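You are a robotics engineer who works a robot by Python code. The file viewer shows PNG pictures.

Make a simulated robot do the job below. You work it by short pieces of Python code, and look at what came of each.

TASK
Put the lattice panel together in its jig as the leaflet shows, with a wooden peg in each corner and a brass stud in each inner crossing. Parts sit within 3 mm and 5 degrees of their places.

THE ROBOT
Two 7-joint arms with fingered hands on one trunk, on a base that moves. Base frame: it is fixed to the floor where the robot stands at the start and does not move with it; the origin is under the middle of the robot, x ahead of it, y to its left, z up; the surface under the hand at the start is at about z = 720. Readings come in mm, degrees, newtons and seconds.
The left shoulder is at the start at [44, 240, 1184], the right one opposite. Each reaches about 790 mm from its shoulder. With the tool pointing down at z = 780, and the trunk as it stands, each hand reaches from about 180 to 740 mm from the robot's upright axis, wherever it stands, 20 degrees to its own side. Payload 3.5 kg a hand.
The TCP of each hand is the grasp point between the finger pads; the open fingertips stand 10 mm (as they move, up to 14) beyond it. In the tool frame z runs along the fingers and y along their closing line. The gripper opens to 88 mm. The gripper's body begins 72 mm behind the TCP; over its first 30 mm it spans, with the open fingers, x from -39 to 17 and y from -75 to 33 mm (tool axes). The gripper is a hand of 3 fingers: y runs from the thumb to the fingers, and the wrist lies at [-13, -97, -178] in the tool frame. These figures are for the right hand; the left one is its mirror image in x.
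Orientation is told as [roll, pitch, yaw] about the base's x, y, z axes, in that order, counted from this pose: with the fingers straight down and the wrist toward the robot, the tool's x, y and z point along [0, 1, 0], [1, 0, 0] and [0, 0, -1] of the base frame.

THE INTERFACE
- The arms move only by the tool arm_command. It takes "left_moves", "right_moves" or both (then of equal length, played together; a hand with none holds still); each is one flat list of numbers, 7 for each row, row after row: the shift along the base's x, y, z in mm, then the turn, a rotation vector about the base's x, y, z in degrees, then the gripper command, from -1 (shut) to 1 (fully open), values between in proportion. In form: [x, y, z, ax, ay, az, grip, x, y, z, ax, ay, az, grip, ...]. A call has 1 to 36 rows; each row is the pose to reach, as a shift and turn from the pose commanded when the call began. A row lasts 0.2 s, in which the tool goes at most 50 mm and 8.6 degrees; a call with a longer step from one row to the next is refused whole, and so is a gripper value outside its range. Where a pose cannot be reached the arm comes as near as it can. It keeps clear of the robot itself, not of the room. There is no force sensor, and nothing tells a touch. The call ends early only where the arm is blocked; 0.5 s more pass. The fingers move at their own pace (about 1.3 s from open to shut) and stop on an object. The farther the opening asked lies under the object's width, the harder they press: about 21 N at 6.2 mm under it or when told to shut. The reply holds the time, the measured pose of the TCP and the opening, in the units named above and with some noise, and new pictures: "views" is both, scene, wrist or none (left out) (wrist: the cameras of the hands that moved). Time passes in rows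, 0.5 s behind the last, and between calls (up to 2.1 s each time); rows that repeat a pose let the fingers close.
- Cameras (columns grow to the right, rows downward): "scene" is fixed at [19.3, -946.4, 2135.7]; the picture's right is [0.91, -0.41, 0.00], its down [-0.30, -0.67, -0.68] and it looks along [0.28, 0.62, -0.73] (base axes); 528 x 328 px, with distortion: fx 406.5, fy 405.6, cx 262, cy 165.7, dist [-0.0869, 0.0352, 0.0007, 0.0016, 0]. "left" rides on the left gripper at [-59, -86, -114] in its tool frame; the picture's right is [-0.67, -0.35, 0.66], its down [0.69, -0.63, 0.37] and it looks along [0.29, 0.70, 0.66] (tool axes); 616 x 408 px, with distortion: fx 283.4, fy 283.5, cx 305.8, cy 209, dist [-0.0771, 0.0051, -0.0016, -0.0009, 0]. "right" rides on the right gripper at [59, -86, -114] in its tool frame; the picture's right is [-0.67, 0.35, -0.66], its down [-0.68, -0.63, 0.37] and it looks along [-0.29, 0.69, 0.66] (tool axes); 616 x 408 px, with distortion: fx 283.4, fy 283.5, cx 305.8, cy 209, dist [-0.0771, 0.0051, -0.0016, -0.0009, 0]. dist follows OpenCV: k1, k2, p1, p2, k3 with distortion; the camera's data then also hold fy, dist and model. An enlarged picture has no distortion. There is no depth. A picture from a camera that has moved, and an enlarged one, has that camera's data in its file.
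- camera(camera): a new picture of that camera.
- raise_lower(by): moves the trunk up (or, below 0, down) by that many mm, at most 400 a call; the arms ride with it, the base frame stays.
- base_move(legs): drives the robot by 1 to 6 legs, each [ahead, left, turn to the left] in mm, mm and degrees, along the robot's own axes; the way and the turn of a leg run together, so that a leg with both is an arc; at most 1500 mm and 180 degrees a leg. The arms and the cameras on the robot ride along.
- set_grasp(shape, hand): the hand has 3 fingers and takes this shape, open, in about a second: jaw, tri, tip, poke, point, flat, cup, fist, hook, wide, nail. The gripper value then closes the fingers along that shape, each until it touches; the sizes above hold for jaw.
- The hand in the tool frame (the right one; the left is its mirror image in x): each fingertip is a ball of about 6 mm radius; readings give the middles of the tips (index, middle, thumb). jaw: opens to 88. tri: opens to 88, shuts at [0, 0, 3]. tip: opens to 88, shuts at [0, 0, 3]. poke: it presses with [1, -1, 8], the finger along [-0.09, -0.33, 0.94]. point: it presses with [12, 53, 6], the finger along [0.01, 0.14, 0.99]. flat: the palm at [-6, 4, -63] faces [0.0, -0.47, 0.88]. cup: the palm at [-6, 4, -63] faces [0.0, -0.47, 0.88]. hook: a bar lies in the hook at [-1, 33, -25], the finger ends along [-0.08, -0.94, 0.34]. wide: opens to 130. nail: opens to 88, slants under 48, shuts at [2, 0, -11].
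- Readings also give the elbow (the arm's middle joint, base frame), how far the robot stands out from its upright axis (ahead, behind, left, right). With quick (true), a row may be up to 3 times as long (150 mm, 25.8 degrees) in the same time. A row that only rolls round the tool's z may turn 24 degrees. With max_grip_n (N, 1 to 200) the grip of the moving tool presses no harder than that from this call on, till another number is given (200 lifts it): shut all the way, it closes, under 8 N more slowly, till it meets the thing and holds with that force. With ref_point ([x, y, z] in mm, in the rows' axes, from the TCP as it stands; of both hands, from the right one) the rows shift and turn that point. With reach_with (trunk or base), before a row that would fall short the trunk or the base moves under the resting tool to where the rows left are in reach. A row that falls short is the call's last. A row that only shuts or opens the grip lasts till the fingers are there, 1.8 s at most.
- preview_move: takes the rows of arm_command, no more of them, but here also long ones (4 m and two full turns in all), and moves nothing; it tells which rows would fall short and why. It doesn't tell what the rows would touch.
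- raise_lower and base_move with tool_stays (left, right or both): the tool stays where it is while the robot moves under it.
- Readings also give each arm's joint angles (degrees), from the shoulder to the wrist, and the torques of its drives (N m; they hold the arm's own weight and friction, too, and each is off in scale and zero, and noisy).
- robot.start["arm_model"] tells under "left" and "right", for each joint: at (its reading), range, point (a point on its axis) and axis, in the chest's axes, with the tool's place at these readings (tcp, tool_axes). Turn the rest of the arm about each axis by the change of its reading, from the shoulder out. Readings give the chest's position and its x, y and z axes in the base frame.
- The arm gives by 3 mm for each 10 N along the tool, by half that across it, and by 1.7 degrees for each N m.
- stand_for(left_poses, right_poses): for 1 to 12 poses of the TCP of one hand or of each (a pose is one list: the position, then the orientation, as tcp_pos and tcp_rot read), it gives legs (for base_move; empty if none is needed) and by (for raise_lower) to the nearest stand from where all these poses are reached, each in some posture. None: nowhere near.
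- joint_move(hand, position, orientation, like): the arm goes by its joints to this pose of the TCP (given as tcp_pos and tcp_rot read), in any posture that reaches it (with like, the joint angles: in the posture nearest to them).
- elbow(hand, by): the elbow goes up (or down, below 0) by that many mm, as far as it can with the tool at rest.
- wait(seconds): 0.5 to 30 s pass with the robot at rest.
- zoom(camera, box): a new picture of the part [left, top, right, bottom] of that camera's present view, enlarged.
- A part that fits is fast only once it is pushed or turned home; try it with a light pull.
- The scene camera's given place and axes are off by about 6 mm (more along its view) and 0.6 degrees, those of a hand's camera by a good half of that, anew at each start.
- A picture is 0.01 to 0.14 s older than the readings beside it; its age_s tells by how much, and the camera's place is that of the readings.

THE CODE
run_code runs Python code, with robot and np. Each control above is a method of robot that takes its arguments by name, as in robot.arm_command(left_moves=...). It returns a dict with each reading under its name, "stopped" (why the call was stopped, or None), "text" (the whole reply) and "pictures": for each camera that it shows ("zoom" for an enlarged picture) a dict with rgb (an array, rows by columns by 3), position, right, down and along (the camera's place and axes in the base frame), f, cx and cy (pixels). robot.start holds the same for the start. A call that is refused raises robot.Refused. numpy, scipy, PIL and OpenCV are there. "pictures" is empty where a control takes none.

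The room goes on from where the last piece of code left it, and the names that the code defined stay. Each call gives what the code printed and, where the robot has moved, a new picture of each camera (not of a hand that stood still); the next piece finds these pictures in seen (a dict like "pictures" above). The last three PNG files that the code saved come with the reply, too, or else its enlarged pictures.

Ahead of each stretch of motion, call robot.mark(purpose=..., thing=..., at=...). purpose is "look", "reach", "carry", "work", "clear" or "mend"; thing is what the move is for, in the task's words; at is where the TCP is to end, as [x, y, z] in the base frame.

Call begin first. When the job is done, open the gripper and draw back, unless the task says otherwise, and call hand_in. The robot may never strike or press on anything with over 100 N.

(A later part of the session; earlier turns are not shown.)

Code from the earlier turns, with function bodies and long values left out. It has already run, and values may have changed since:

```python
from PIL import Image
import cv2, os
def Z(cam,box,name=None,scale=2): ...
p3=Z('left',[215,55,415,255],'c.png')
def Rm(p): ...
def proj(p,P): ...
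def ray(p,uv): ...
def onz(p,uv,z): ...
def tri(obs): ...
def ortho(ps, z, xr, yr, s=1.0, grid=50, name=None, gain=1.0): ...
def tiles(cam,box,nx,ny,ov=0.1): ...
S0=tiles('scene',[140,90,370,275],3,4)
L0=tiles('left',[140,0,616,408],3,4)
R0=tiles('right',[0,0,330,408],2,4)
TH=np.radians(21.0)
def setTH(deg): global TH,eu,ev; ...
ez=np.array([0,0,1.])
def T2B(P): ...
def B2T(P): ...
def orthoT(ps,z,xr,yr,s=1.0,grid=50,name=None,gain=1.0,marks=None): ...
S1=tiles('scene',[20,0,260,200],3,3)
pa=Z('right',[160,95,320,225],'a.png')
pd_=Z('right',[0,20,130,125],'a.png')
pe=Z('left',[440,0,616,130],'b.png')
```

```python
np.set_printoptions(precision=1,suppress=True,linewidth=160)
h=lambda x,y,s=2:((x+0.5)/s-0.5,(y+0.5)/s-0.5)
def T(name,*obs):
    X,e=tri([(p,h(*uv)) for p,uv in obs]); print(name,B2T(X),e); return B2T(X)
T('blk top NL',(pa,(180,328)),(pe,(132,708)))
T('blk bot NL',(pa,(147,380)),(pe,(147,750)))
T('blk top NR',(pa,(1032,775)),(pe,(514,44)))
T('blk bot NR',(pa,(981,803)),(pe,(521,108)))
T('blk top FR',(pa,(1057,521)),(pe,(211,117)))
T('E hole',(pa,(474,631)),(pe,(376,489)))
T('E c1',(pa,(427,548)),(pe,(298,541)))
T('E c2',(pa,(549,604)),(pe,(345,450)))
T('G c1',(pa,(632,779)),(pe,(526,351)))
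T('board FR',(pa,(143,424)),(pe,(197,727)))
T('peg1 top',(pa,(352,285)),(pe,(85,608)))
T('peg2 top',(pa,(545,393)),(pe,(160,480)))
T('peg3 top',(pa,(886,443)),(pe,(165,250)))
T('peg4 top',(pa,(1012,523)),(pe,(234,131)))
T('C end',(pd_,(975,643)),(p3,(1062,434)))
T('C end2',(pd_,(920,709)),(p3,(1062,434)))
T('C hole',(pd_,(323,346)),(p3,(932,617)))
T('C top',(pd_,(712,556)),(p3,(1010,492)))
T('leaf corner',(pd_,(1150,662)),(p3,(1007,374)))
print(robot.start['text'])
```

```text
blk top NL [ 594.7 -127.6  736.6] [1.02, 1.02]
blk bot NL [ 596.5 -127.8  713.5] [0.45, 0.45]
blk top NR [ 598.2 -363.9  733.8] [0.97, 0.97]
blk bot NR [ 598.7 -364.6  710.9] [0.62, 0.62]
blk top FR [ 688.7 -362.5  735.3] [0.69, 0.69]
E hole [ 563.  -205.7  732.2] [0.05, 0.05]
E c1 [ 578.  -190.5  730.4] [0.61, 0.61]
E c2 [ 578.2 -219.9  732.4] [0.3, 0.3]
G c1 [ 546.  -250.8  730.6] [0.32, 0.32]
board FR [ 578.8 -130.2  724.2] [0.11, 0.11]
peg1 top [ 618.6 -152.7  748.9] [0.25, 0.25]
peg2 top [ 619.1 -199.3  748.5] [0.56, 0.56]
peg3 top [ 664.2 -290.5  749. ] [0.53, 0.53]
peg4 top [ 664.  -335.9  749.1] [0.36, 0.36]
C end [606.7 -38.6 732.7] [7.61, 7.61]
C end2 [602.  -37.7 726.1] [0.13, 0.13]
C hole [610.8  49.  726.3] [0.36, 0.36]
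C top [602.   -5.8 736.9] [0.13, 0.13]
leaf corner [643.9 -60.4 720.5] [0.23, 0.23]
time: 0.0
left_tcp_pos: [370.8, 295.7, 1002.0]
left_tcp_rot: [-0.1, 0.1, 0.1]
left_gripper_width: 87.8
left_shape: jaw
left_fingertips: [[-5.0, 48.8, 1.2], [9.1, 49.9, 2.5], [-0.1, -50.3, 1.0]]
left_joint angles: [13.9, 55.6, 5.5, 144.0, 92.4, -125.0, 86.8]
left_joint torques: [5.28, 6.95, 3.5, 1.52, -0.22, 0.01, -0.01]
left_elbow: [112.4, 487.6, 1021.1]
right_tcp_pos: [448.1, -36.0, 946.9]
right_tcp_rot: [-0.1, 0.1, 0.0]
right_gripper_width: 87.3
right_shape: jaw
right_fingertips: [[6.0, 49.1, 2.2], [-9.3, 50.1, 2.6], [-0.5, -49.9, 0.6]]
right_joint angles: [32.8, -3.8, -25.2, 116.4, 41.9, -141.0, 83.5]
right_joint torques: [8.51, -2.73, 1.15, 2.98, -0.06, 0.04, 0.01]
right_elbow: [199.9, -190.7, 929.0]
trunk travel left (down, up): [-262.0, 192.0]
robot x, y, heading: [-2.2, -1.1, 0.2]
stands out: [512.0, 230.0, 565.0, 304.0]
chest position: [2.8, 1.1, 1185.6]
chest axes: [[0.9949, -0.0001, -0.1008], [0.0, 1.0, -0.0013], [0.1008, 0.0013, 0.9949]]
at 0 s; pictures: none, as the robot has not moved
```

```python
print(np.array([p['position'] for p in L0]).std(0), np.array([p['along'] for p in L0]).std(0)*57.3)
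print(np.array([p['position'] for p in R0]).std(0))
for i in range(4):
    r=robot.camera(camera='left'); print(r['pictures']['left']['position'],r['pictures']['left']['along']*1000, r.get('left_tcp_pos'))
print(r.keys())
orthoT(L0,730,(290,650),(-150,260),3.0,grid=10,name='a.png')
orthoT(R0,730,(290,650),(-390,20),3.0,grid=10,name='b.png')
Z('left',[440,20,500,100],'c.png');
```

```text
[0. 0. 0.] [0. 0. 0.]
[0. 0. 0.]
[ 283.4  236.7 1115.7] [ 695.3  283.5 -660.5] None
[ 283.4  236.7 1115.7] [ 695.3  283.5 -660.5] None
[ 283.4  236.7 1115.7] [ 695.3  283.5 -660.5] None
[ 283.4  236.7 1115.7] [ 695.3  283.5 -660.5] None
dict_keys(['stopped', 'text', 'taken', 'pictures'])
at 0 s; pictures: a.png, b.png, c.png
```

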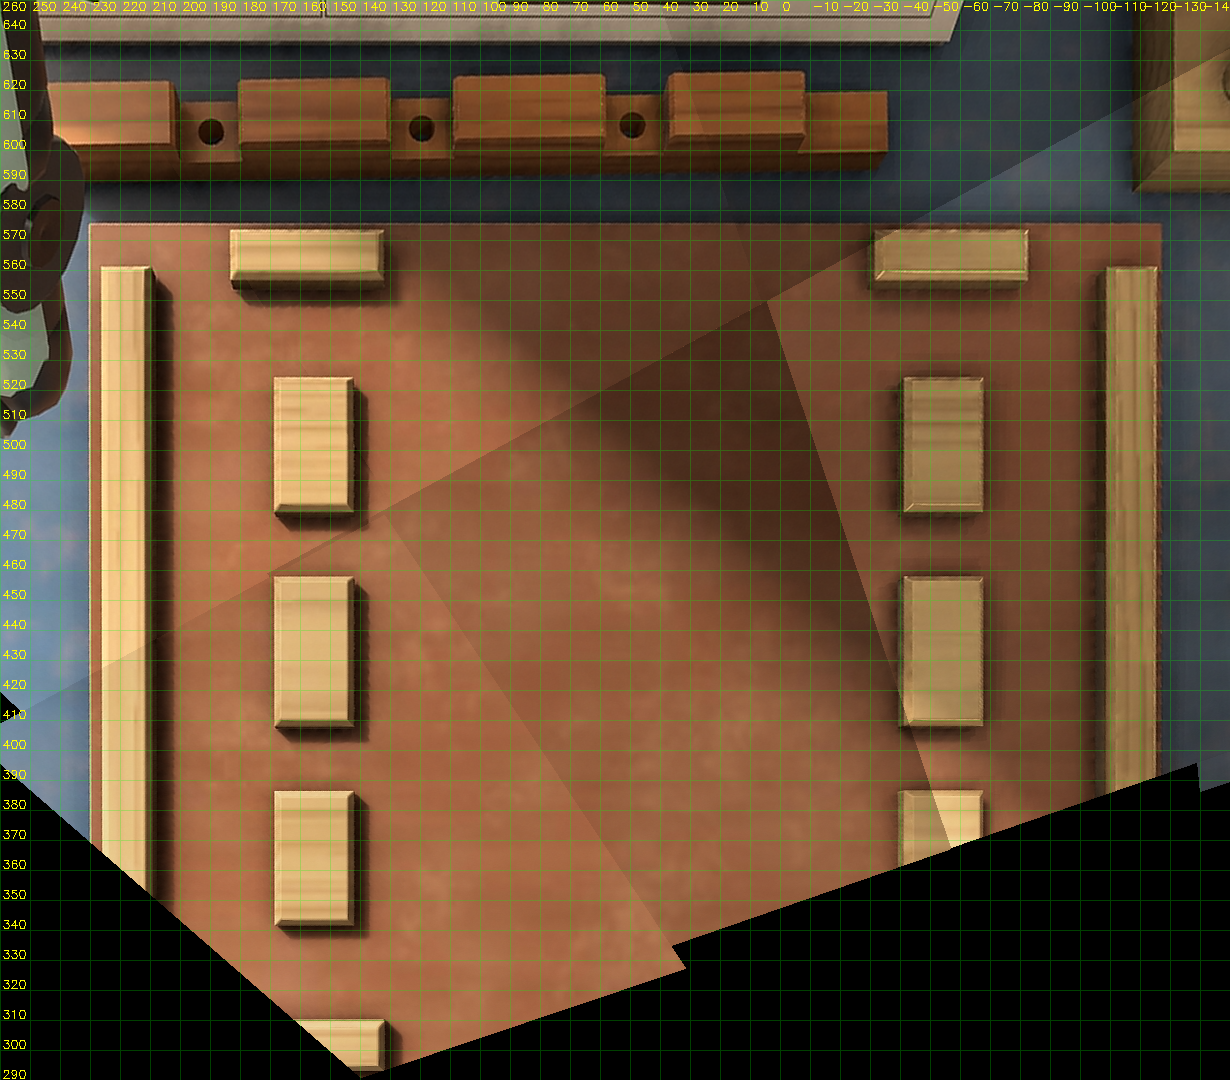

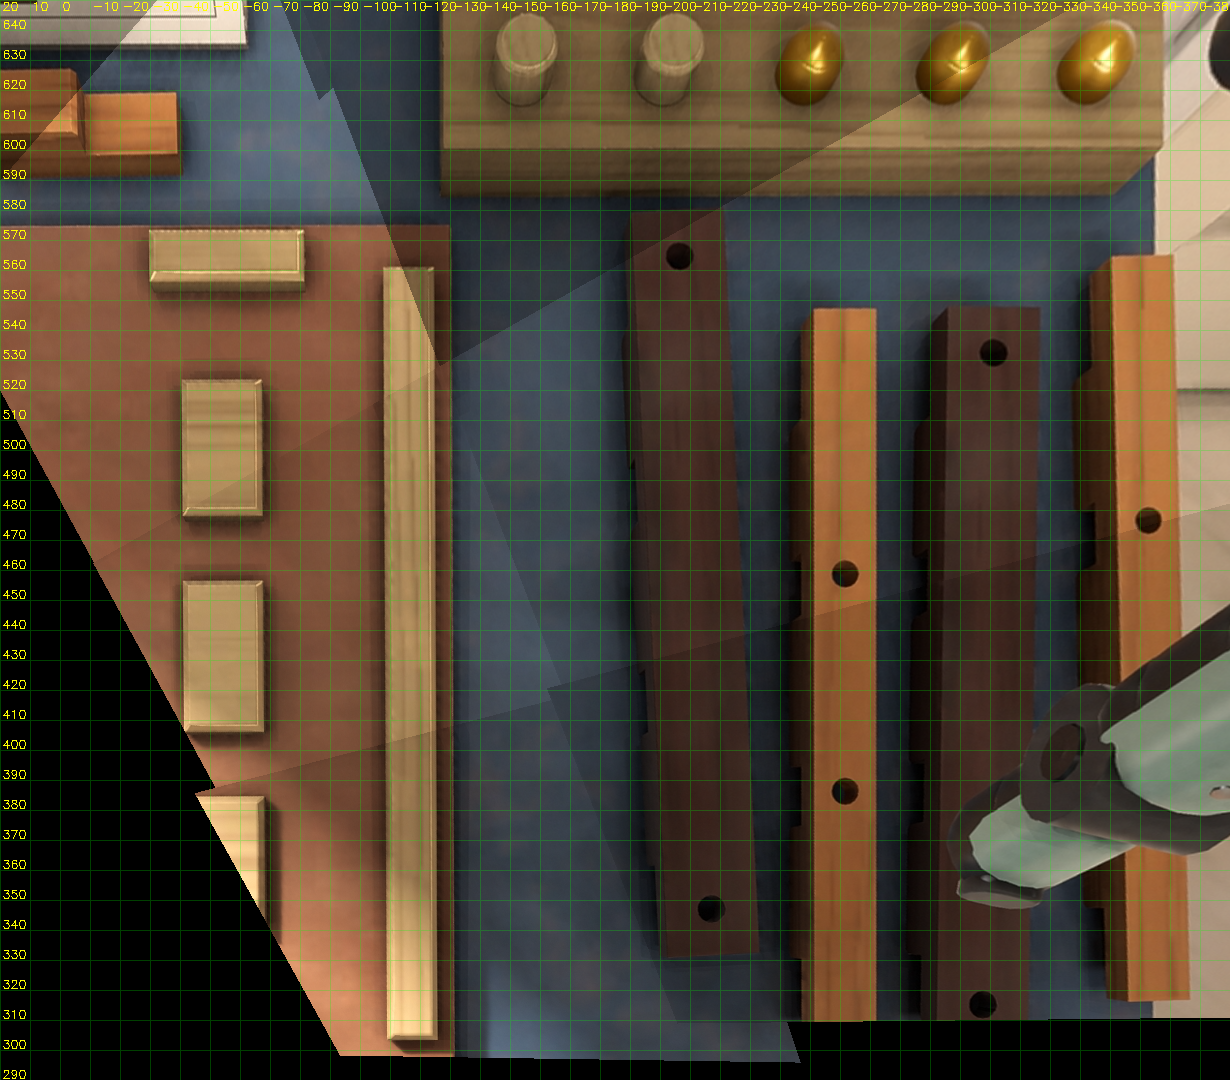

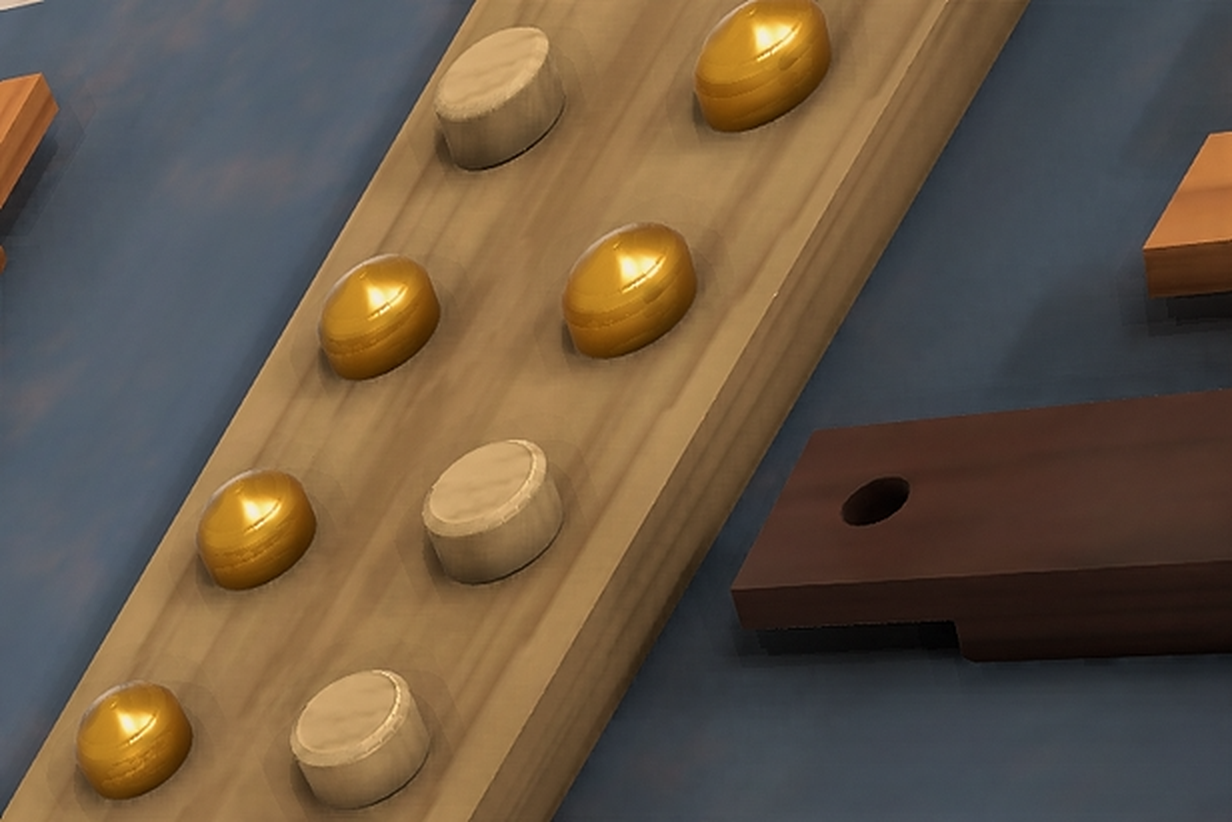

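```python
src=r'''
import numpy as np, cv2, time
from scipy.spatial.transform import Rotation as Rot
from scipy.ndimage import map_coordinates, gaussian_filter1d
from PIL import Image
P={}; PR={}
def par(n,v,s,mean=None):
    P[n]=float(v); PR[n]=(float(v if mean is None else mean),float(s))
def hexa(x0,x1,y0,y1,z0,z1,cx=(0,0),cy=(0,0),top=True):
    b=[[x0,y0,z0],[x1,y0,z0],[x1,y1,z0],[x0,y1,z0]]
    t=[[x0+cx[0],y0+cy[0],z1],[x1-cx[1],y0+cy[0],z1],[x1-cx[1],y1-cy[1],z1],[x0+cx[0],y1-cy[1],z1]]
    return np.array(b+t,float)
def ring(V,o): return [(V[o+i],V[o+(i+1)%4]) for i in range(4)]
def vert(V): return [(V[i],V[i+4]) for i in range(4)]
def circ(x,y,z,r,n=16):
    a=np.arange(n+1)*2*np.pi/n; k=1/np.cos(np.pi/n)
    Q=np.stack([x+k*r*np.cos(a),y+k*r*np.sin(a),np.full(n+1,z)],1)
    return [(Q[i],Q[i+1]) for i in range(n)]
def g_jig(P):
    p,wD,wL,cl,hb,c=P['p'],P['wD'],P['wL'],P['jcl'],P['hb'],P['jc']
    tb=P['tb']; E=[];S=[]
    V=hexa(-P['Ba'],P['Ba'],-P['Bb'],P['Bb'],0,tb); S.append(V); E+=ring(V,4)
    def blk(x0,x1,y0,y1):
        x0,x1=sorted((x0,x1)); y0,y1=sorted((y0,y1))
        V=hexa(x0,x1,y0,y1,tb,tb+hb-P['jcz']); W=hexa(x0,x1,y0,y1,tb+hb-P['jcz'],tb+hb,(c,c),(c,c))
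        S.extend([V,W]); E.extend(ring(V,4)+ring(W,4)+ring(V,0))
    for s in (-1,1):
        yb=s*P['jb']; w=P['jw']
        blk(-(p/2-wL/2-cl),p/2-wL/2-cl,yb-w,yb+w)
        for t in (-1,1):
            blk(t*(p/2+wL/2+cl),t*(1.5*p-wD/2-cl),yb-w,yb+w)
            blk(t*(1.5*p+wD/2+cl),t*(1.5*p+wD/2+cl+P['jf']),yb-P['jl'],yb+P['jl'])
        blk(-P['jL'],P['jL'],s*(2*p+wD/2+cl),s*(2*p+wD/2+cl+P['jf']))
    return np.array(E),S
def g_bar(P,long,dark):
    # local x along the bar, z from its lowest face
    p,wD,wL,cl,H,c=P['p'],P['wD'],P['wL'],P['ncl'],P['H'],P['nc']
    w=(wD if dark else wL)/2; n=4 if long else 3
    xs=[(i-n/2)*p for i in range(n+1)]; L=n/2*p+wD/2
    hw=[wD/2+cl]+[wL/2+cl]*(n-1)+[wD/2+cl]
    E=[];S=[]
    V=hexa(-L,L,-w,w,0,H/2); S.append(V)
    E+=ring(V,0)+vert(V)+[(V[4],V[7]),(V[5],V[6])]
    for s in(-1,1):
        for i in range(n+1):
            E.append((np.array([max(-L,xs[i]-hw[i]),s*w,H/2]),np.array([min(L,xs[i]+hw[i]),s*w,H/2])))
    for i in range(n):
        a,b=xs[i]+hw[i],xs[i+1]-hw[i+1]
        V=hexa(a,b,-w,w,H/2,H-c); W=hexa(a,b,-w,w,H-c,H,(c,c)); S+=[V,W]
        E+=[(W[4],W[5]),(W[6],W[7])]+vert(V)
        if long: E+=[(V[4],V[7]),(V[5],V[6]),(V[0],V[3]),(V[1],V[2]),(W[4],W[7]),(W[5],W[6])]
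    for x in ([xs[0],xs[-1]] if dark else xs[1:-1]):
        E+=circ(x,0,H/2 if long else 0,P['rh'])
    E=np.array(E)
    if not long:
        E=E*[1,1,-1]+[0,0,H]; S=[(V*[1,1,-1]+[0,0,H])[[4,5,6,7,0,1,2,3]] for V in S]
    return E,S
def g_blk(P):
    V=hexa(-P['Ka'],P['Ka'],-P['Kb'],P['Kb'],0,P['Kh'])
    return np.array(ring(V,0)+ring(V,4)+vert(V)),[V]
GEO={'jig':g_jig,'blk':g_blk,'LD':lambda P:g_bar(P,1,1),'LL':lambda P:g_bar(P,1,0),'SD':lambda P:g_bar(P,0,1),'SL':lambda P:g_bar(P,0,0)}
OBJ={}
def addobj(n,kind,u,v,yaw,on='table',s=(15,15,5),free=False):
    OBJ[n]=dict(kind=kind,on=on,free=free)
    par(n+'.u',u,s[0]);par(n+'.v',v,s[1]);par(n+'.a',yaw,s[2])
    par(n+'.z',0,10 if free else 0.01);par(n+'.rx',0,3 if free else 0.001);par(n+'.ry',0,3 if free else 0.001)
TH=np.radians(21.); RT=Rot.from_euler('z',TH).as_matrix()
def opose(P,n):
    o=OBJ[n]; z=P['z0']+P[n+'.z']+{'table':0,'jig':P['tb']}[o['on']]
    R=RT@Rot.from_euler('xyz',[P[n+'.rx'],P[n+'.ry'],P[n+'.a']],degrees=True).as_matrix()
    return R,RT@np.array([P[n+'.u'],P[n+'.v'],z])
def world(P,n,cache=None):
    k=OBJ[n]['kind']
    if cache is not None and k in cache: E,S=cache[k]
    else:
        E,S=GEO[k](P)
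        if cache is not None: cache[k]=(E,S)
    R,t=opose(P,n); return E@R.T+t,S,R,t
SH={}
AX=['tx','ty','tz','rx','ry','rz']
def addshot(n,cam,pics,objs,sig=(0.4,0.08),masks=(),w=1.0,stand=None):
    SH[n]=dict(cam=cam,pics=pics,objs=list(objs),masks=list(masks),w=w,obs=None,stand=stand)
    for i,a in enumerate(AX): par(n+'.'+a,0,sig[i//3])
def campose(P,n):
    s=SH[n]; p=s['pics'][0]
    R=np.array([p['right'],p['down'],p['along']],float)
    U,_,Vt=np.linalg.svd(R); R=U@Vt
    d=np.array([P[s['cam']+'.'+a]+P[n+'.'+a] for a in AX])
    C=p['position']+d[:3]@R; R=Rot.from_rotvec(d[3:],degrees=True).as_matrix().T@R
    if s['stand']:
        k=s['stand']; Q=Rot.from_euler('z',P[k+'.a'],degrees=True).as_matrix(); c0=np.array([400.,200,0])
        C=Q@(C-c0)+c0+[P[k+'.x'],P[k+'.y'],0]; R=R@Q.T
    return C,R
def fixed(n):
    C,R=campose(P,n); return [dict(p,position=C,right=R[0],down=R[1],along=R[2]) for p in SH[n]['pics']]
def fixpic(p,cam):
    R=np.array([p['right'],p['down'],p['along']],float); d=np.array([P[cam+'.'+a] for a in AX])
    C=p['position']+d[:3]@R; R=Rot.from_rotvec(d[3:],degrees=True).as_matrix().T@R
    return dict(p,position=C,right=R[0],down=R[1],along=R[2])
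FACES=[(0,3,2),(4,5,6),(0,1,5),(1,2,6),(2,3,7),(3,0,4)]
def planes(V):
    c=V.mean(0); N=[];D=[]
    for f in FACES:
        n=np.cross(V[f[1]]-V[f[0]],V[f[2]]-V[f[0]]); n/=np.linalg.norm(n)+1e-12
        if n@(V[f[0]]-c)<0:n=-n
        N.append(n);D.append(n@V[f[0]])
    return np.array(N),np.array(D)
def hidden(C,X,solids,eps=0.12):
    hid=np.zeros(len(X),bool); d=C-X
    for N,D in solids:
        num=(D-eps)[None]-X@N.T; den=d@N.T
        with np.errstate(all='ignore'): t=num/den
        lo=np.where(den<0,t,-np.inf).max(1); hi=np.where(den>0,t,np.inf).min(1)
        hid|=(np.maximum(lo,0)<np.minimum(hi,1))
    return hid
def nrm(C,R,X):
    Q=(X-C)@R.T; return Q[:,:2]/Q[:,2:3],Q[:,2]
def samples(n,step=4.0):
    s=SH[n]; C,R=campose(P,n); cache={}; W={o:world(P,o,cache) for o in s['objs']}
    solids=[planes(V@W[o][2].T+W[o][3]) for o in W for V in W[o][1]]
    out={}
    for o in W:
        E=W[o][0]; Ls=np.linalg.norm(E[:,1]-E[:,0],axis=1); idx=[];fr=[]
        for i,l in enumerate(Ls):
            m=max(1,int(l/step)); idx+=[i]*m; fr+=list((np.arange(m)+0.5)/m*(max(l-2,0.01)/l)+min(1/l,0.5-0.005/l)) if l>4 else [0.5]
        idx=np.array(idx);fr=np.array(fr)
        X=E[idx,0]+fr[:,None]*(E[idx,1]-E[idx,0]); Tn=(E[idx,1]-E[idx,0])/Ls[idx,None]
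        x,z=nrm(C,R,X); ok=(z>20)&(np.abs(x).max(1)<1.6)
        idx,fr,X,Tn,x,z=idx[ok],fr[ok],X[ok],Tn[ok],x[ok],z[ok]
        ok=~hidden(C,X,solids)
        for m in s['masks']:
            ok&=~m(x,X,o)
        x2,_=nrm(C,R,X+0.1*Tn); t=x2-x; tl=np.linalg.norm(t,axis=1); ok&=tl*z>0.03
        t/=tl[:,None]+1e-12
        out[o]=dict(idx=idx[ok],fr=fr[ok],x=x[ok],t=t[ok],z=z[ok])
    return out
def lin(p):
    if '_l' not in p: p['_l']=cv2.GaussianBlur(np.log(p['rgb'].astype(np.float32)+25),(0,0),0.7)
    return p['_l']
def measure(n,rng=2.0,step=4.0,thr=0.018):
    s=SH[n]; sm=samples(n,step); obs={}
    for o,d in sm.items():
        N=len(d['idx']); best=np.full(N,-1); sc=np.zeros(N)
        for k,p in enumerate(s['pics']):
            uv=d['x']*p['f']+[p['cx'],p['cy']]; hh,ww=p['rgb'].shape[:2]
            mg=np.minimum(np.minimum(uv[:,0],ww-1-uv[:,0]),np.minimum(uv[:,1],hh-1-uv[:,1]))
            q=np.where(mg>rng*p['f']/d['z']+6,p['f']+mg*0.01,0); m=q>sc; best[m]=k; sc[m]=q[m]
        xm=np.zeros((N,2)); ok=np.zeros(N,bool); nn=d['t'][:,::-1]*[1,-1]; sg=np.ones(N)
        for k,p in enumerate(s['pics']):
            I=np.where(best==k)[0]
            if not len(I): continue
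            ppm=p['f']/d['z'][I]; Rr=int(np.ceil(max(2.0,rng*np.median(ppm))))+3
            ss=np.arange(-Rr,Rr+.01,0.5); uv=d['x'][I]*p['f']+[p['cx'],p['cy']]
            prof=0
            for a in (-1,-.5,0,.5,1):
                q=uv[:,None,:]+ss[None,:,None]*nn[I,None,:]+(a*np.clip(ppm*0.7,1,4))[:,None,None]*d['t'][I,None,:]
                prof=prof+cv2.remap(lin(p),q[...,0].astype(np.float32),q[...,1].astype(np.float32),cv2.INTER_LINEAR,borderMode=cv2.BORDER_REPLICATE)/5
            pr=np.exp(prof/2)
            g=np.linalg.norm(gaussian_filter1d(pr,1.5,axis=1,order=1),axis=2)*2/pr.mean((1,2))[:,None]*2/1.732
            pk=np.zeros_like(g,bool); pk[:,1:-1]=(g[:,1:-1]>g[:,:-2])&(g[:,1:-1]>=g[:,2:])&(g[:,1:-1]>thr)
            lim=np.maximum(2.0,rng*ppm)[:,None]
            wgt=np.where(pk&(np.abs(ss)[None]<=lim),g*np.exp(-(ss[None]/lim)**2*1.5),0)
            j=np.clip(wgt.argmax(1),1,len(ss)-2); r=np.arange(len(I)); good=wgt.max(1)>0
            a,b,c=g[r,j-1],g[r,j],g[r,j+1]; off=ss[j]+0.5*np.clip(0.5*(a-c)/(a-2*b+c-1e-9),-1,1)
            xm[I]=d['x'][I]+off[:,None]*nn[I]/p['f']; ok[I]=good; sg[I]=np.hypot(0.6/p['f'],0.15/d['z'][I])
        if ok.sum(): obs[o]=dict(idx=d['idx'][ok],fr=d['fr'][ok],xm=xm[ok],n=nn[ok],sg=sg[ok],z=d['z'][ok])
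    s['obs']=obs
    return sum(len(v['idx']) for v in obs.values())
def res1(C,R,E,ob):
    X=E[ob['idx'],0]+ob['fr'][:,None]*(E[ob['idx'],1]-E[ob['idx'],0]); x,z=nrm(C,R,X)
    return ((x-ob['xm'])*ob['n']).sum(1)/ob['sg']
EXTRA=[]
def solve(shots,free,it=4,k=1.5,corr=0.25,verbose=False,extra=True):
    free=[f for f in free if PR[f][1]>0.02]
    blocks=[(n,o) for n in shots for o in SH[n]['obs']]
    objs=sorted({o for _,o in blocks})
    EX=EXTRA if extra else []
    for _ in range(it):
        cache={}; Wd={o:world(P,o,cache)[0] for o in objs}; Cs={n:campose(P,n) for n in shots}
        r=[res1(*Cs[n],Wd[o],SH[n]['obs'][o]) for n,o in blocks]; off=np.cumsum([0]+[len(a) for a in r]); r0=np.concatenate(r)
        J=np.zeros((len(r0),len(free)))
        e0=np.concatenate([np.atleast_1d(f(P)) for f in EX]) if EX else np.zeros(0); Je=np.zeros((len(e0),len(free)))
        for j,f in enumerate(free):
            Q=dict(P); Q[f]+=1e-3; pre=f.split('.')[0] if '.' in f else None
            if pre is None: c2={}; W2={o:world(Q,o,c2)[0] for o in objs}; C2={}
            elif pre in OBJ: W2={pre:world(Q,pre,cache)[0]}; C2={}
            else: W2={}; C2={n:campose(Q,n) for n in shots if pre in (n,SH[n]['cam'],SH[n]['stand'])}
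            for b,(n,o) in enumerate(blocks):
                if n in C2 or o in W2:
                    J[off[b]:off[b+1],j]=(res1(*C2.get(n,Cs[n]),W2.get(o,Wd[o]),SH[n]['obs'][o])-r[b])/1e-3
            if EX: Je[:,j]=(np.concatenate([np.atleast_1d(g(Q)) for g in EX])-e0)/1e-3
        w=np.concatenate([np.full(len(r[b]),SH[n]['w']) for b,(n,o) in enumerate(blocks)])*corr/(1+(r0/k)**2)
        pm=np.array([PR[f][0] for f in free]); ps=np.array([PR[f][1] for f in free]); x=np.array([P[f] for f in free])
        A=J.T@(J*w[:,None])+np.diag(1/ps**2)+Je.T@Je; g=J.T@(w*r0)+(x-pm)/ps**2+Je.T@e0
        dx=-np.linalg.solve(A,g)
        for f,d in zip(free,dx): P[f]+=d
    sd=dict(zip(free,np.sqrt(np.diag(np.linalg.inv(A)))))
    if verbose:
        for n in shots:
            print(n,' '.join('%s:%d/%.2f'%(o,len(r[b]),np.median(np.abs(r[b]*SH[n]['obs'][o]['sg']*SH[n]['obs'][o]['z']))) for b,(m,o) in enumerate(blocks) if m==n))
    return sd
def keys(*pre):
    return [f for f in P if (f.split('.')[0] in pre if '.' in f else 'dims' in pre)]
def show(sd,ks): print('  '.join('%s=%.2f(%.2f)'%(f,P[f],sd.get(f,0)) for f in ks if PR[f][1]>0.02))
def overlay(n,k,name=None,scale=2,obs=True):
    s=SH[n]; p=s['pics'][k]; im=cv2.resize(p['rgb'],None,fx=scale,fy=scale,interpolation=cv2.INTER_CUBIC)
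    f=lambda x:((x*p['f']+[p['cx'],p['cy']])+0.5)*scale-0.5
    for o,d in samples(n,1.5).items():
        for q in f(d['x']):
            if np.abs(q).max()<5000: cv2.circle(im,(int(q[0]*16),int(q[1]*16)),14,(0,255,0),-1,cv2.LINE_AA,4)
    if name: Image.fromarray(im).save(name)
    return im
'''
open('fit.py','w').write(src)
import importlib,sys,time
sys.path.insert(0,os.getcwd())
import fit as F
P=F.P; par=F.par
for n,v,s in [('z0',718,5),('p',71,2),('wD',30,2),('wL',20,2),('H',20,3),('ncl',0.5,0.5),('nc',2,1),('rh',4.3,1),('jcl',0.5,0.5),('hb',8,2),('jc',2,1),('jcz',2,1),('tb',6,3),('Ba',146,5),('Bb',181,5),('jb',105,5),('jw',13,2),('jf',16,2),('jl',25,3),('jL',128,5),('Ka',45,4),('Kb',117,5),('Kh',22,4)]: par(n,v,s)
for c,s in [('left',(3,0.35)),('right',(3,0.35)),('scene',(7,0.6))]:
    for i,a in enumerate(F.AX): par(c+'.'+a,0,s[i//3])
F.addobj('J','jig',432.7,51.5,0)
F.addobj('K','blk',641,-242,0.4)
F.addobj('C','LL',609,119,91)
F.addobj('E','SD',454,-208,2.8)
F.addobj('F','SD',422,-303,-1)
F.addobj('G','SL',421,-258,0)
F.addobj('Hh','SL',438,-355,1)
F.addobj('I','SL',795,-205,90)
F.addshot('L0','left',L0,['J','K','C','E','F','G'])
F.addshot('R0','right',R0,['J','K','C','E','F','G','Hh','I'])
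t=time.time()
for rng in (5,4,3,2):
    for n in ('L0','R0'): F.measure(n,rng)
    sd=F.solve(['L0','R0'],F.keys('J','K','C','E','F','G','Hh','I','left','right')+['z0','tb','H','p','Kh','Ka','Kb','Ba','Bb','jL','jb'],k=rng,verbose=True)
print(time.time()-t)
F.show(sd,list(sd))
def sheet(n,ks,name,nx=2,scale=1):
    ims=[F.overlay(n,k,scale=scale) for k in ks]
    H=max(i.shape[0] for i in ims);W=max(i.shape[1] for i in ims)
    out=np.zeros((H*int(np.ceil(len(ims)/nx)),W*nx,3),np.uint8)
    for i,m in enumerate(ims): out[(i//nx)*H:(i//nx)*H+m.shape[0],(i%nx)*W:(i%nx)*W+m.shape[1]]=m
    Image.fromarray(out).save(name)
sheet('L0',[4,8,5,9,6,10],'a.png'); sheet('R0',[0,4,1,5,2,6],'b.png')
```

```text
L0 J:1269/0.90 K:255/0.15 C:378/0.13 E:151/0.17 F:101/0.18 G:106/0.22
R0 J:701/0.61 K:255/0.20 C:154/0.14 E:233/0.16 F:204/0.12 G:215/0.10 Hh:187/0.07 I:225/0.12
L0 J:1253/0.77 K:252/0.08 C:369/0.09 E:148/0.18 F:101/0.12 G:109/0.08
R0 J:697/0.47 K:252/0.12 C:149/0.11 E:227/0.17 F:199/0.12 G:209/0.07 Hh:182/0.06 I:227/0.09
L0 J:1253/0.61 K:252/0.06 C:356/0.09 E:148/0.18 F:101/0.11 G:109/0.06
R0 J:700/0.31 K:252/0.09 C:141/0.10 E:226/0.18 F:199/0.10 G:211/0.07 Hh:180/0.04 I:225/0.09
L0 J:1243/0.47 K:252/0.06 C:347/0.07 E:149/0.18 F:101/0.11 G:109/0.05
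R0 J:697/0.23 K:252/0.09 C:144/0.11 E:226/0.17 F:198/0.09 G:210/0.08 Hh:173/0.04 I:227/0.09
3.401322364807129
left.tx=3.08(2.00)  left.ty=-2.65(1.98)  left.tz=-1.57(2.01)  left.rx=-0.18(0.15)  left.ry=0.00(0.09)  left.rz=-0.03(0.15)  right.tx=-2.84(1.97)  right.ty=-3.73(1.99)  right.tz=0.11(1.98)  right.rx=-0.57(0.16)  right.ry=0.06(0.09)  right.rz=-0.22(0.16)  J.u=428.94(2.00)  J.v=49.58(1.99)  J.a=0.08(0.23)  K.u=635.03(2.20)  K.v=-240.63(2.26)  K.a=0.04(0.24)  C.u=604.75(2.07)  C.v=117.03(2.19)  C.a=90.94(0.24)  E.u=451.79(2.12)  E.v=-206.61(2.01)  E.a=2.69(0.23)  F.u=420.45(2.29)  F.v=-301.16(2.01)  F.a=-0.84(0.24)  G.u=419.74(2.20)  G.v=-254.83(2.00)  G.a=0.01(0.24)  Hh.u=436.59(2.40)  Hh.v=-353.89(2.03)  Hh.a=1.44(0.24)  I.u=792.89(2.21)  I.v=-204.05(2.62)  I.a=90.06(0.25)  z0=719.60(1.99)  tb=12.98(0.16)  H=19.76(0.08)  p=70.21(0.08)  Kh=21.88(0.13)  Ka=45.08(0.09)  Kb=114.91(0.16)  Ba=142.57(0.16)  Bb=177.91(0.18)  jL=124.87(0.18)  jb=103.53(0.11)
at 0 s; pictures: a.png, b.png
```

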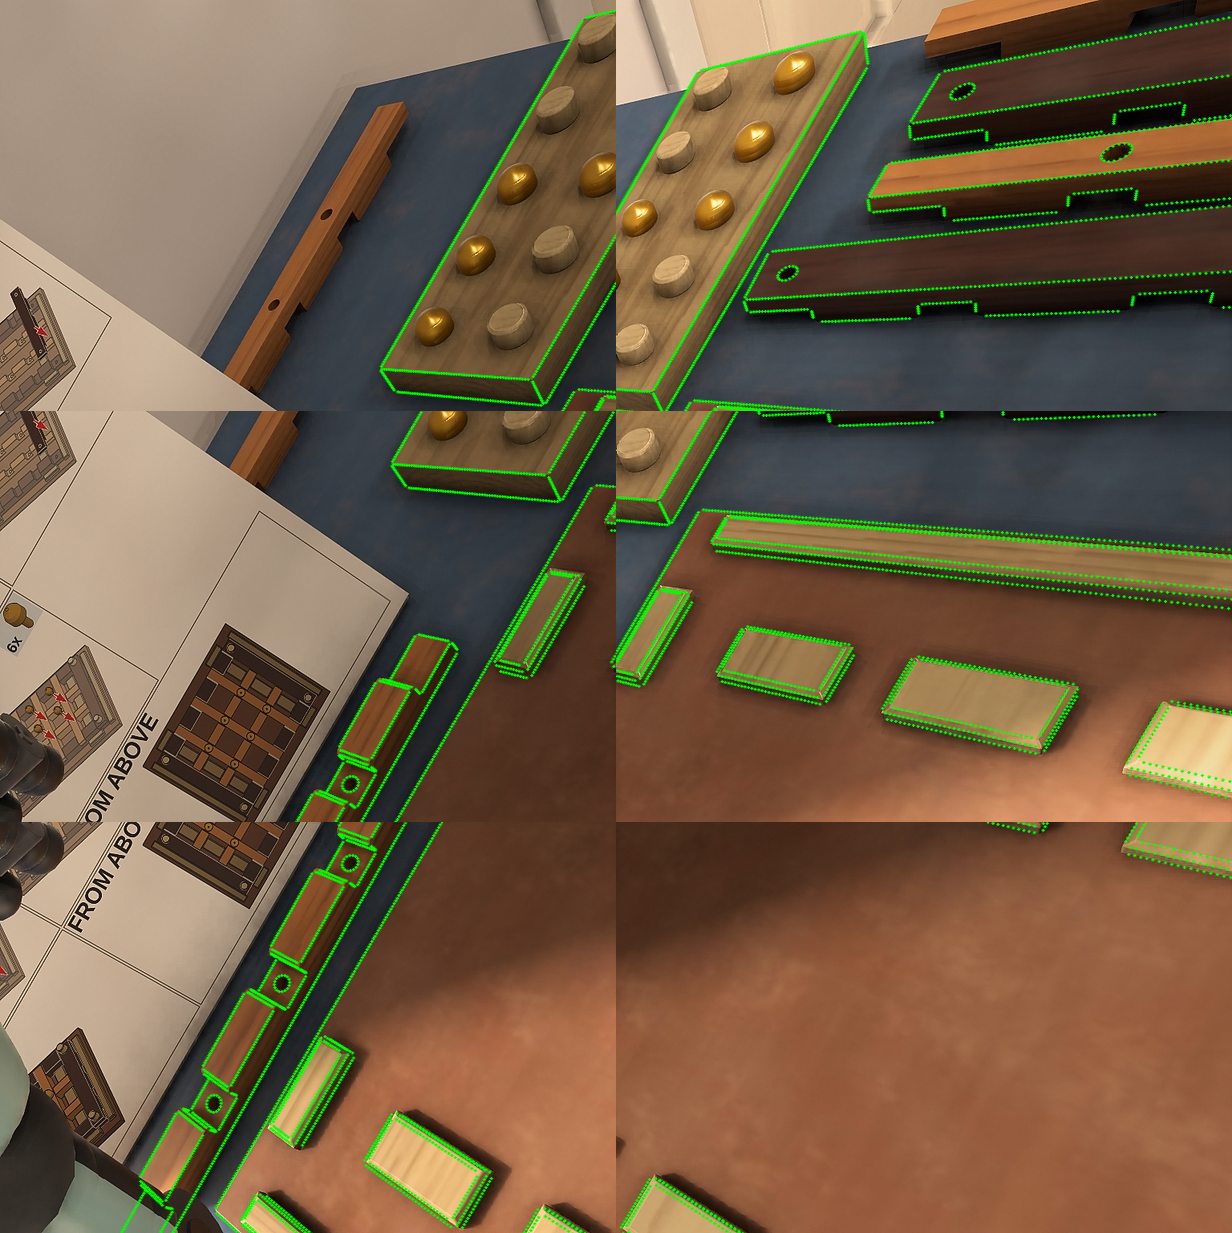

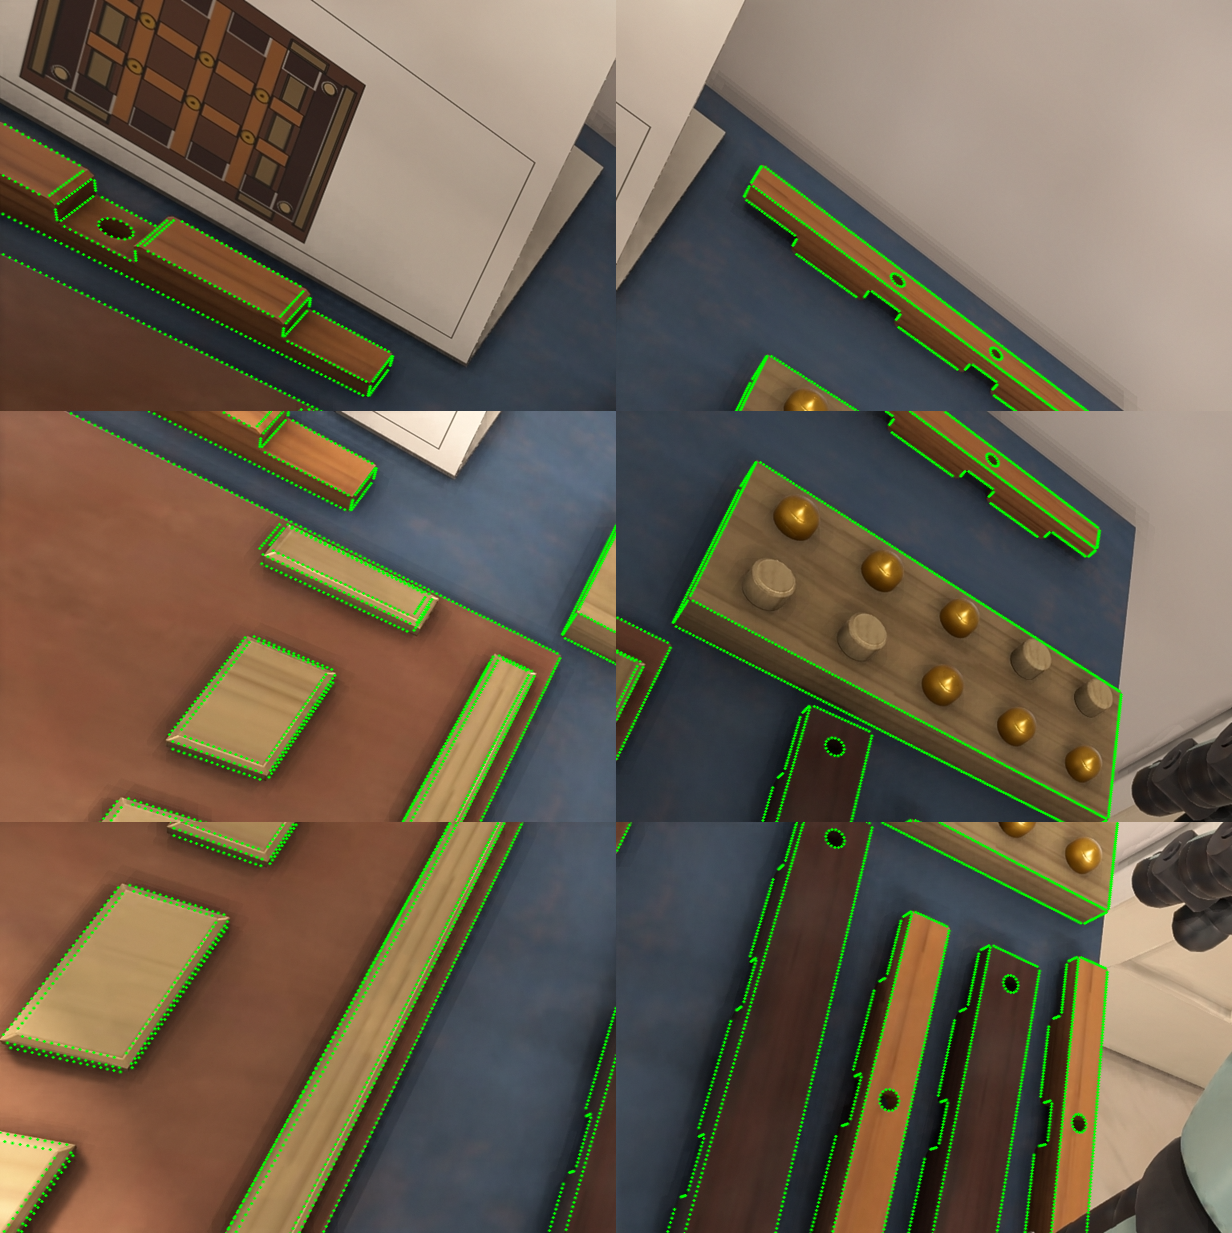

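```python
s=open('fit.py').read().replace("yb-P['jl'],yb+P['jl'])","s*P['jb2']-P['jl'],s*P['jb2']+P['jl'])")
open('fit.py','w').write(s)
i0=s.index('def g_jig'); i1=s.index('def g_bar'); exec(s[i0:i1],F.__dict__); F.GEO['jig']=F.g_jig
par('jb2',105,3); P['hb']=6; P['jb']=103
for rng in (3,2,1.5,1,1,0.8):
    for n in ('L0','R0'): F.measure(n,rng)
    sd=F.solve(['L0','R0'],F.keys('J','K','C','E','F','G','Hh','I','left','right','dims'),k=rng,verbose=rng<1)
F.show(sd,list(sd))
F.addobj('A','LD',452,372,0.5); F.addobj('B','LD',513,507,3); F.addobj('D','LL',770,530,90)
S2=S0+tiles('scene',[140,70,250,190],2,3)
F.addshot('S0','scene',S2,['J','K','C','E','F','G','Hh','I'],sig=(0.001,0.001))
P['scene.ty']=-7
for rng in (9,7,5,3,2,1.5):
    F.measure('S0',rng); sd=F.solve(['S0'],F.keys('scene'),k=rng/2,verbose=rng<2)
F.show(sd,list(sd))
orthoT(F.fixed('S0'),P['z0']+20,(280,850),(200,760),2.0,grid=20,name='a.png',gain=1.3)
orthoT(F.fixed('L0'),P['z0']+20,(480,900),(200,760),2.0,grid=20,name='b.png',gain=1.3);
```

```text
L0 J:1296/0.10 K:255/0.04 C:358/0.06 E:154/0.09 F:104/0.06 G:115/0.03
R0 J:736/0.09 K:247/0.05 C:152/0.08 E:230/0.08 F:205/0.05 G:218/0.06 Hh:174/0.04 I:233/0.06
z0=715.91(3.05)  p=70.81(0.53)  wD=30.20(0.23)  wL=20.22(0.16)  H=20.06(0.17)  ncl=0.33(0.06)  nc=1.48(0.10)  rh=4.34(0.05)  jcl=0.68(0.04)  hb=5.79(0.17)  jc=-0.02(0.03)  jcz=0.02(0.11)  tb=12.42(0.23)  Ba=144.20(1.07)  Bb=179.99(1.34)  jb=104.10(0.77)  jw=13.03(0.10)  jf=16.56(0.13)  jl=24.23(0.20)  jL=126.47(0.94)  Ka=45.45(0.34)  Kb=116.19(0.87)  Kh=22.19(0.21)  left.tx=0.99(2.16)  left.ty=-0.59(2.10)  left.tz=-1.77(2.08)  left.rx=-0.14(0.15)  left.ry=0.26(0.09)  left.rz=-0.10(0.15)  right.tx=-0.87(2.06)  right.ty=-2.61(2.02)  right.tz=0.56(1.98)  right.rx=-0.60(0.16)  right.ry=-0.11(0.09)  right.rz=-0.31(0.16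)  J.u=428.75(2.04)  J.v=49.62(2.05)  J.a=0.12(0.23)  K.u=636.69(2.93)  K.v=-243.09(2.79)  K.a=0.08(0.24)  C.u=605.95(2.69)  C.v=118.30(2.42)  C.a=90.99(0.24)  E.u=451.69(2.20)  E.v=-209.12(2.44)  E.a=2.86(0.23)  F.u=420.23(2.32)  F.v=-304.86(2.90)  F.a=-0.70(0.24)  G.u=419.43(2.23)  G.v=-258.02(2.66)  G.a=0.18(0.24)  Hh.u=436.49(2.46)  Hh.v=-358.03(3.21)  Hh.a=1.65(0.24)  I.u=795.57(3.81)  I.v=-205.75(2.96)  I.a=90.04(0.25)  jb2=107.16(0.80)
S0 J:1389/0.39 K:255/0.20 C:256/0.22 E:245/0.13 F:243/0.08 G:238/0.13 Hh:236/0.10 I:240/0.13
scene.tx=8.46(0.63)  scene.ty=-3.00(0.84)  scene.tz=-24.74(0.34)  scene.rx=0.03(0.03)  scene.ry=-0.12(0.02)  scene.rz=0.66(0.01)
at 0 s; pictures: a.png, b.png
```

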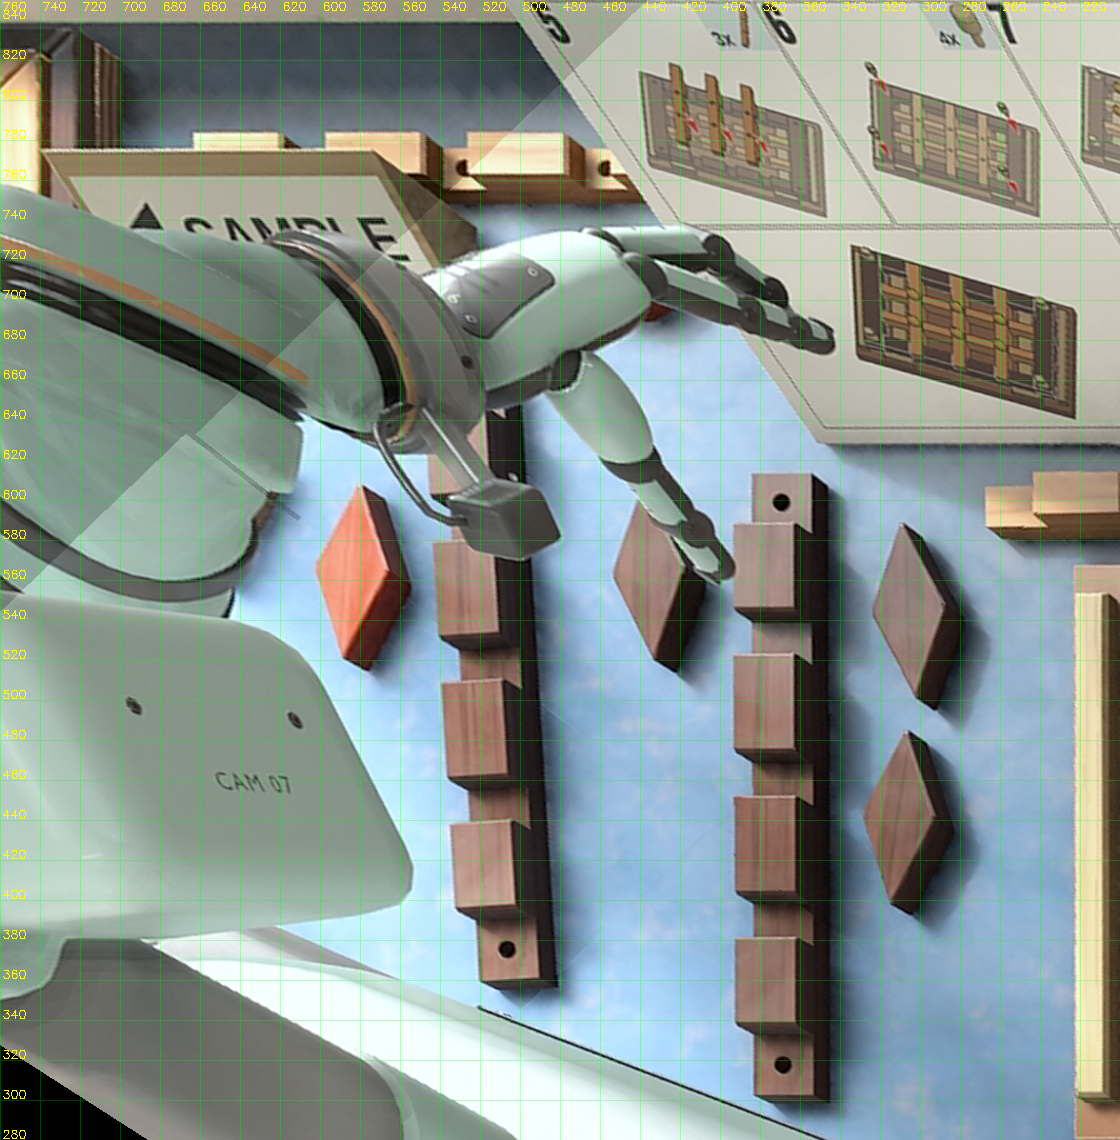

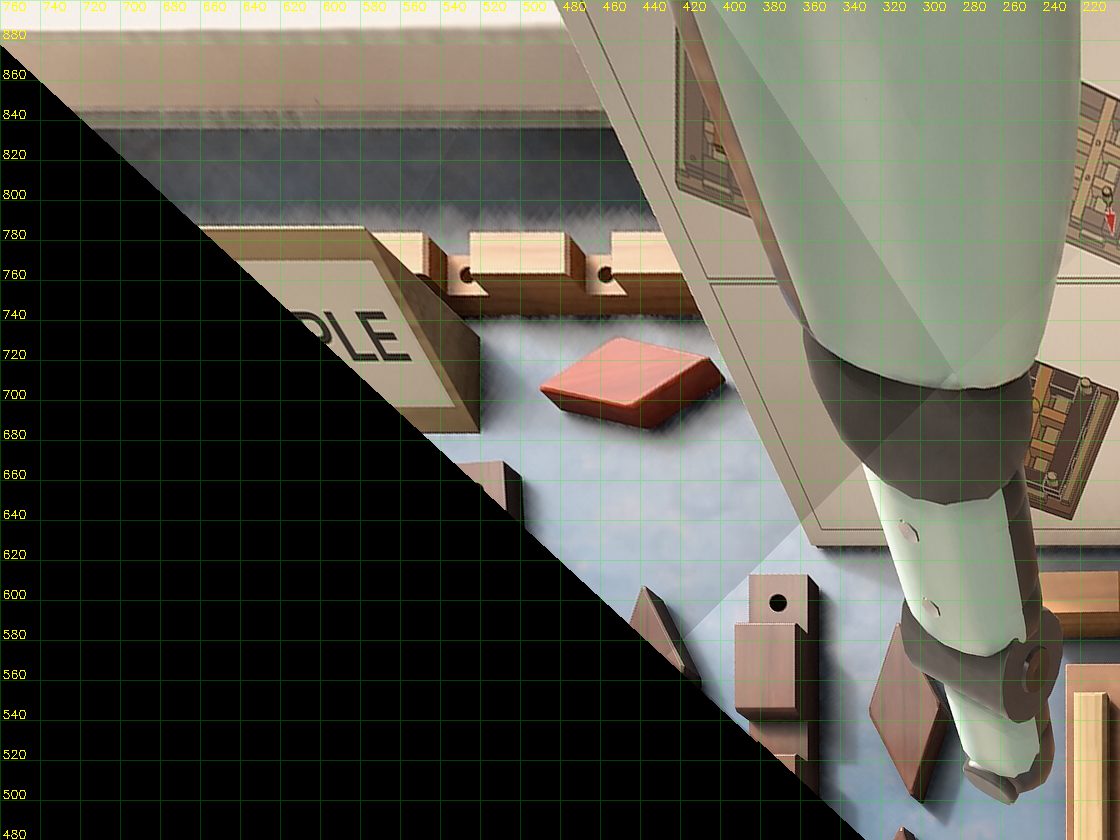

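```python
zz=P['z0']+20
l0=F.fixed('L0')[0]; s0=F.fixed('S0')[0]; r0=F.fixed('R0')[0]
def tri_o(*obs):
    return B2T(tri([(p,proj(p,T2B([u,v,zz])[None])[0]) for p,(u,v) in obs])[0])
print('wedge top right',tri_o((l0,(787,577)),(s0,(775,574))))
for n,v,s in [('p',70,0.15),('wD',30,0.1),('wL',20,0.1),('H',20,0.1),('Ka',45,0.2),('Kb',115,0.3),('Kh',22,0.3),('z0',720,2),('jc',2,0.01),('jcz',2,0.01),('hb',8,1)]: par(n,v,s)
P['tb']=12
for o,(u,v) in {'A':(458,377),'B':(519,522),'D':(774,535)}.items(): P[o+'.u']=u;P[o+'.v']=v
P['A.a']=0;P['B.a']=4
allo=['J','K','C','E','F','G','Hh','I']
sd=F.solve(['L0','R0','S0'],F.keys(*allo,'left','right','scene','dims'),k=3)
for rng in (2,1.5,1):
    for n in ('L0','R0','S0'): F.measure(n,rng)
    sd=F.solve(['L0','R0','S0'],F.keys(*allo,'left','right','scene','dims'),k=rng)
F.SH['S0']['objs']+=['A','B','D'];F.SH['L0']['objs']+=['A','D']
for rng in (6,4,3,2,1.5):
    for n in ('L0','S0'): F.measure(n,rng)
    sd=F.solve(['L0','S0'],F.keys('A','B','D'),k=rng/2)
allo+=['A','B','D']
for rng in (1,):
    for n in ('L0','R0','S0'): F.measure(n,rng)
    sd=F.solve(['L0','R0','S0'],F.keys(*allo,'left','right','scene','dims'),k=rng,verbose=True)
F.show(sd,list(sd))
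sheet('S0',[12,13,14,15,16,17],'a.png')
F.overlay('R0',1,'b.png')
pl=Z('scene',[215,70,315,180],'c.png'); pl2=Z('left',[130,20,430,380])
```

```text
wedge top right [749.7 539.  768.4]
L0 J:1180/0.16 K:252/0.05 C:364/0.05 E:154/0.10 F:104/0.07 G:114/0.04 A:137/0.12 D:220/0.14
R0 J:685/0.12 K:244/0.06 C:153/0.07 E:231/0.09 F:205/0.06 G:217/0.06 Hh:174/0.04 I:233/0.09
S0 J:1240/0.35 K:252/0.14 C:262/0.20 E:244/0.11 F:243/0.08 G:239/0.11 Hh:238/0.06 I:240/0.07 A:400/0.15 B:352/0.14 D:264/0.29
z0=719.38(1.45)  p=70.09(0.09)  wD=29.87(0.05)  wL=20.00(0.05)  H=19.91(0.06)  ncl=0.33(0.04)  nc=1.41(0.07)  rh=4.29(0.04)  jcl=0.64(0.03)  hb=8.50(0.10)  tb=11.39(0.12)  Ba=143.22(0.19)  Bb=178.23(0.23)  jb=103.08(0.13)  jw=12.96(0.04)  jf=16.47(0.04)  jl=23.90(0.09)  jL=125.28(0.19)  Ka=45.05(0.07)  Kb=115.08(0.15)  Kh=21.93(0.10)  left.tx=2.22(1.73)  left.ty=-1.38(1.82)  left.tz=-1.14(1.74)  left.rx=-0.13(0.12)  left.ry=0.21(0.07)  left.rz=-0.15(0.12)  right.tx=-1.91(1.69)  right.ty=-2.52(1.81)  right.tz=0.32(1.68)  right.rx=-0.47(0.12)  right.ry=-0.06(0.07)  right.rz=-0.28(0.12)  scene.tx=2.57(3.86)  scene.ty=-5.90(1.87)  scene.tz=-10.30(2.60)  scene.rx=-0.03(0.03)  scene.ry=0.02(0.13)  scene.rz=0.57(0.13)  J.u=428.29(1.89)  J.v=48.83(1.88)  J.a=0.17(0.18)  K.u=634.42(1.98)  K.v=-240.80(2.10)  K.a=0.11(0.19)  C.u=603.56(1.97)  C.v=116.96(2.06)  C.a=91.06(0.18)  E.u=451.20(1.92)  E.v=-207.11(1.90)  E.a=2.84(0.18)  F.u=420.05(2.02)  F.v=-301.83(1.90)  F.a=-0.73(0.19)  G.u=419.25(1.97)  G.v=-255.47(1.89)  G.a=0.16(0.19)  Hh.u=436.17(2.09)  Hh.v=-354.40(1.92)  Hh.a=1.61(0.19)  I.u=792.20(2.01)  I.v=-203.69(2.37)  I.a=90.11(0.19)  jb2=106.11(0.16)  A.u=462.48(2.31)  A.v=373.27(1.98)  A.a=0.21(0.19)  B.u=519.65(2.62)  B.v=518.73(2.09)  B.a=3.54(0.19)  D.u=769.20(2.70)  D.v=531.24(2.44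)  D.a=90.07(0.20)
at 0 s; pictures: a.png, b.png, c.png
```

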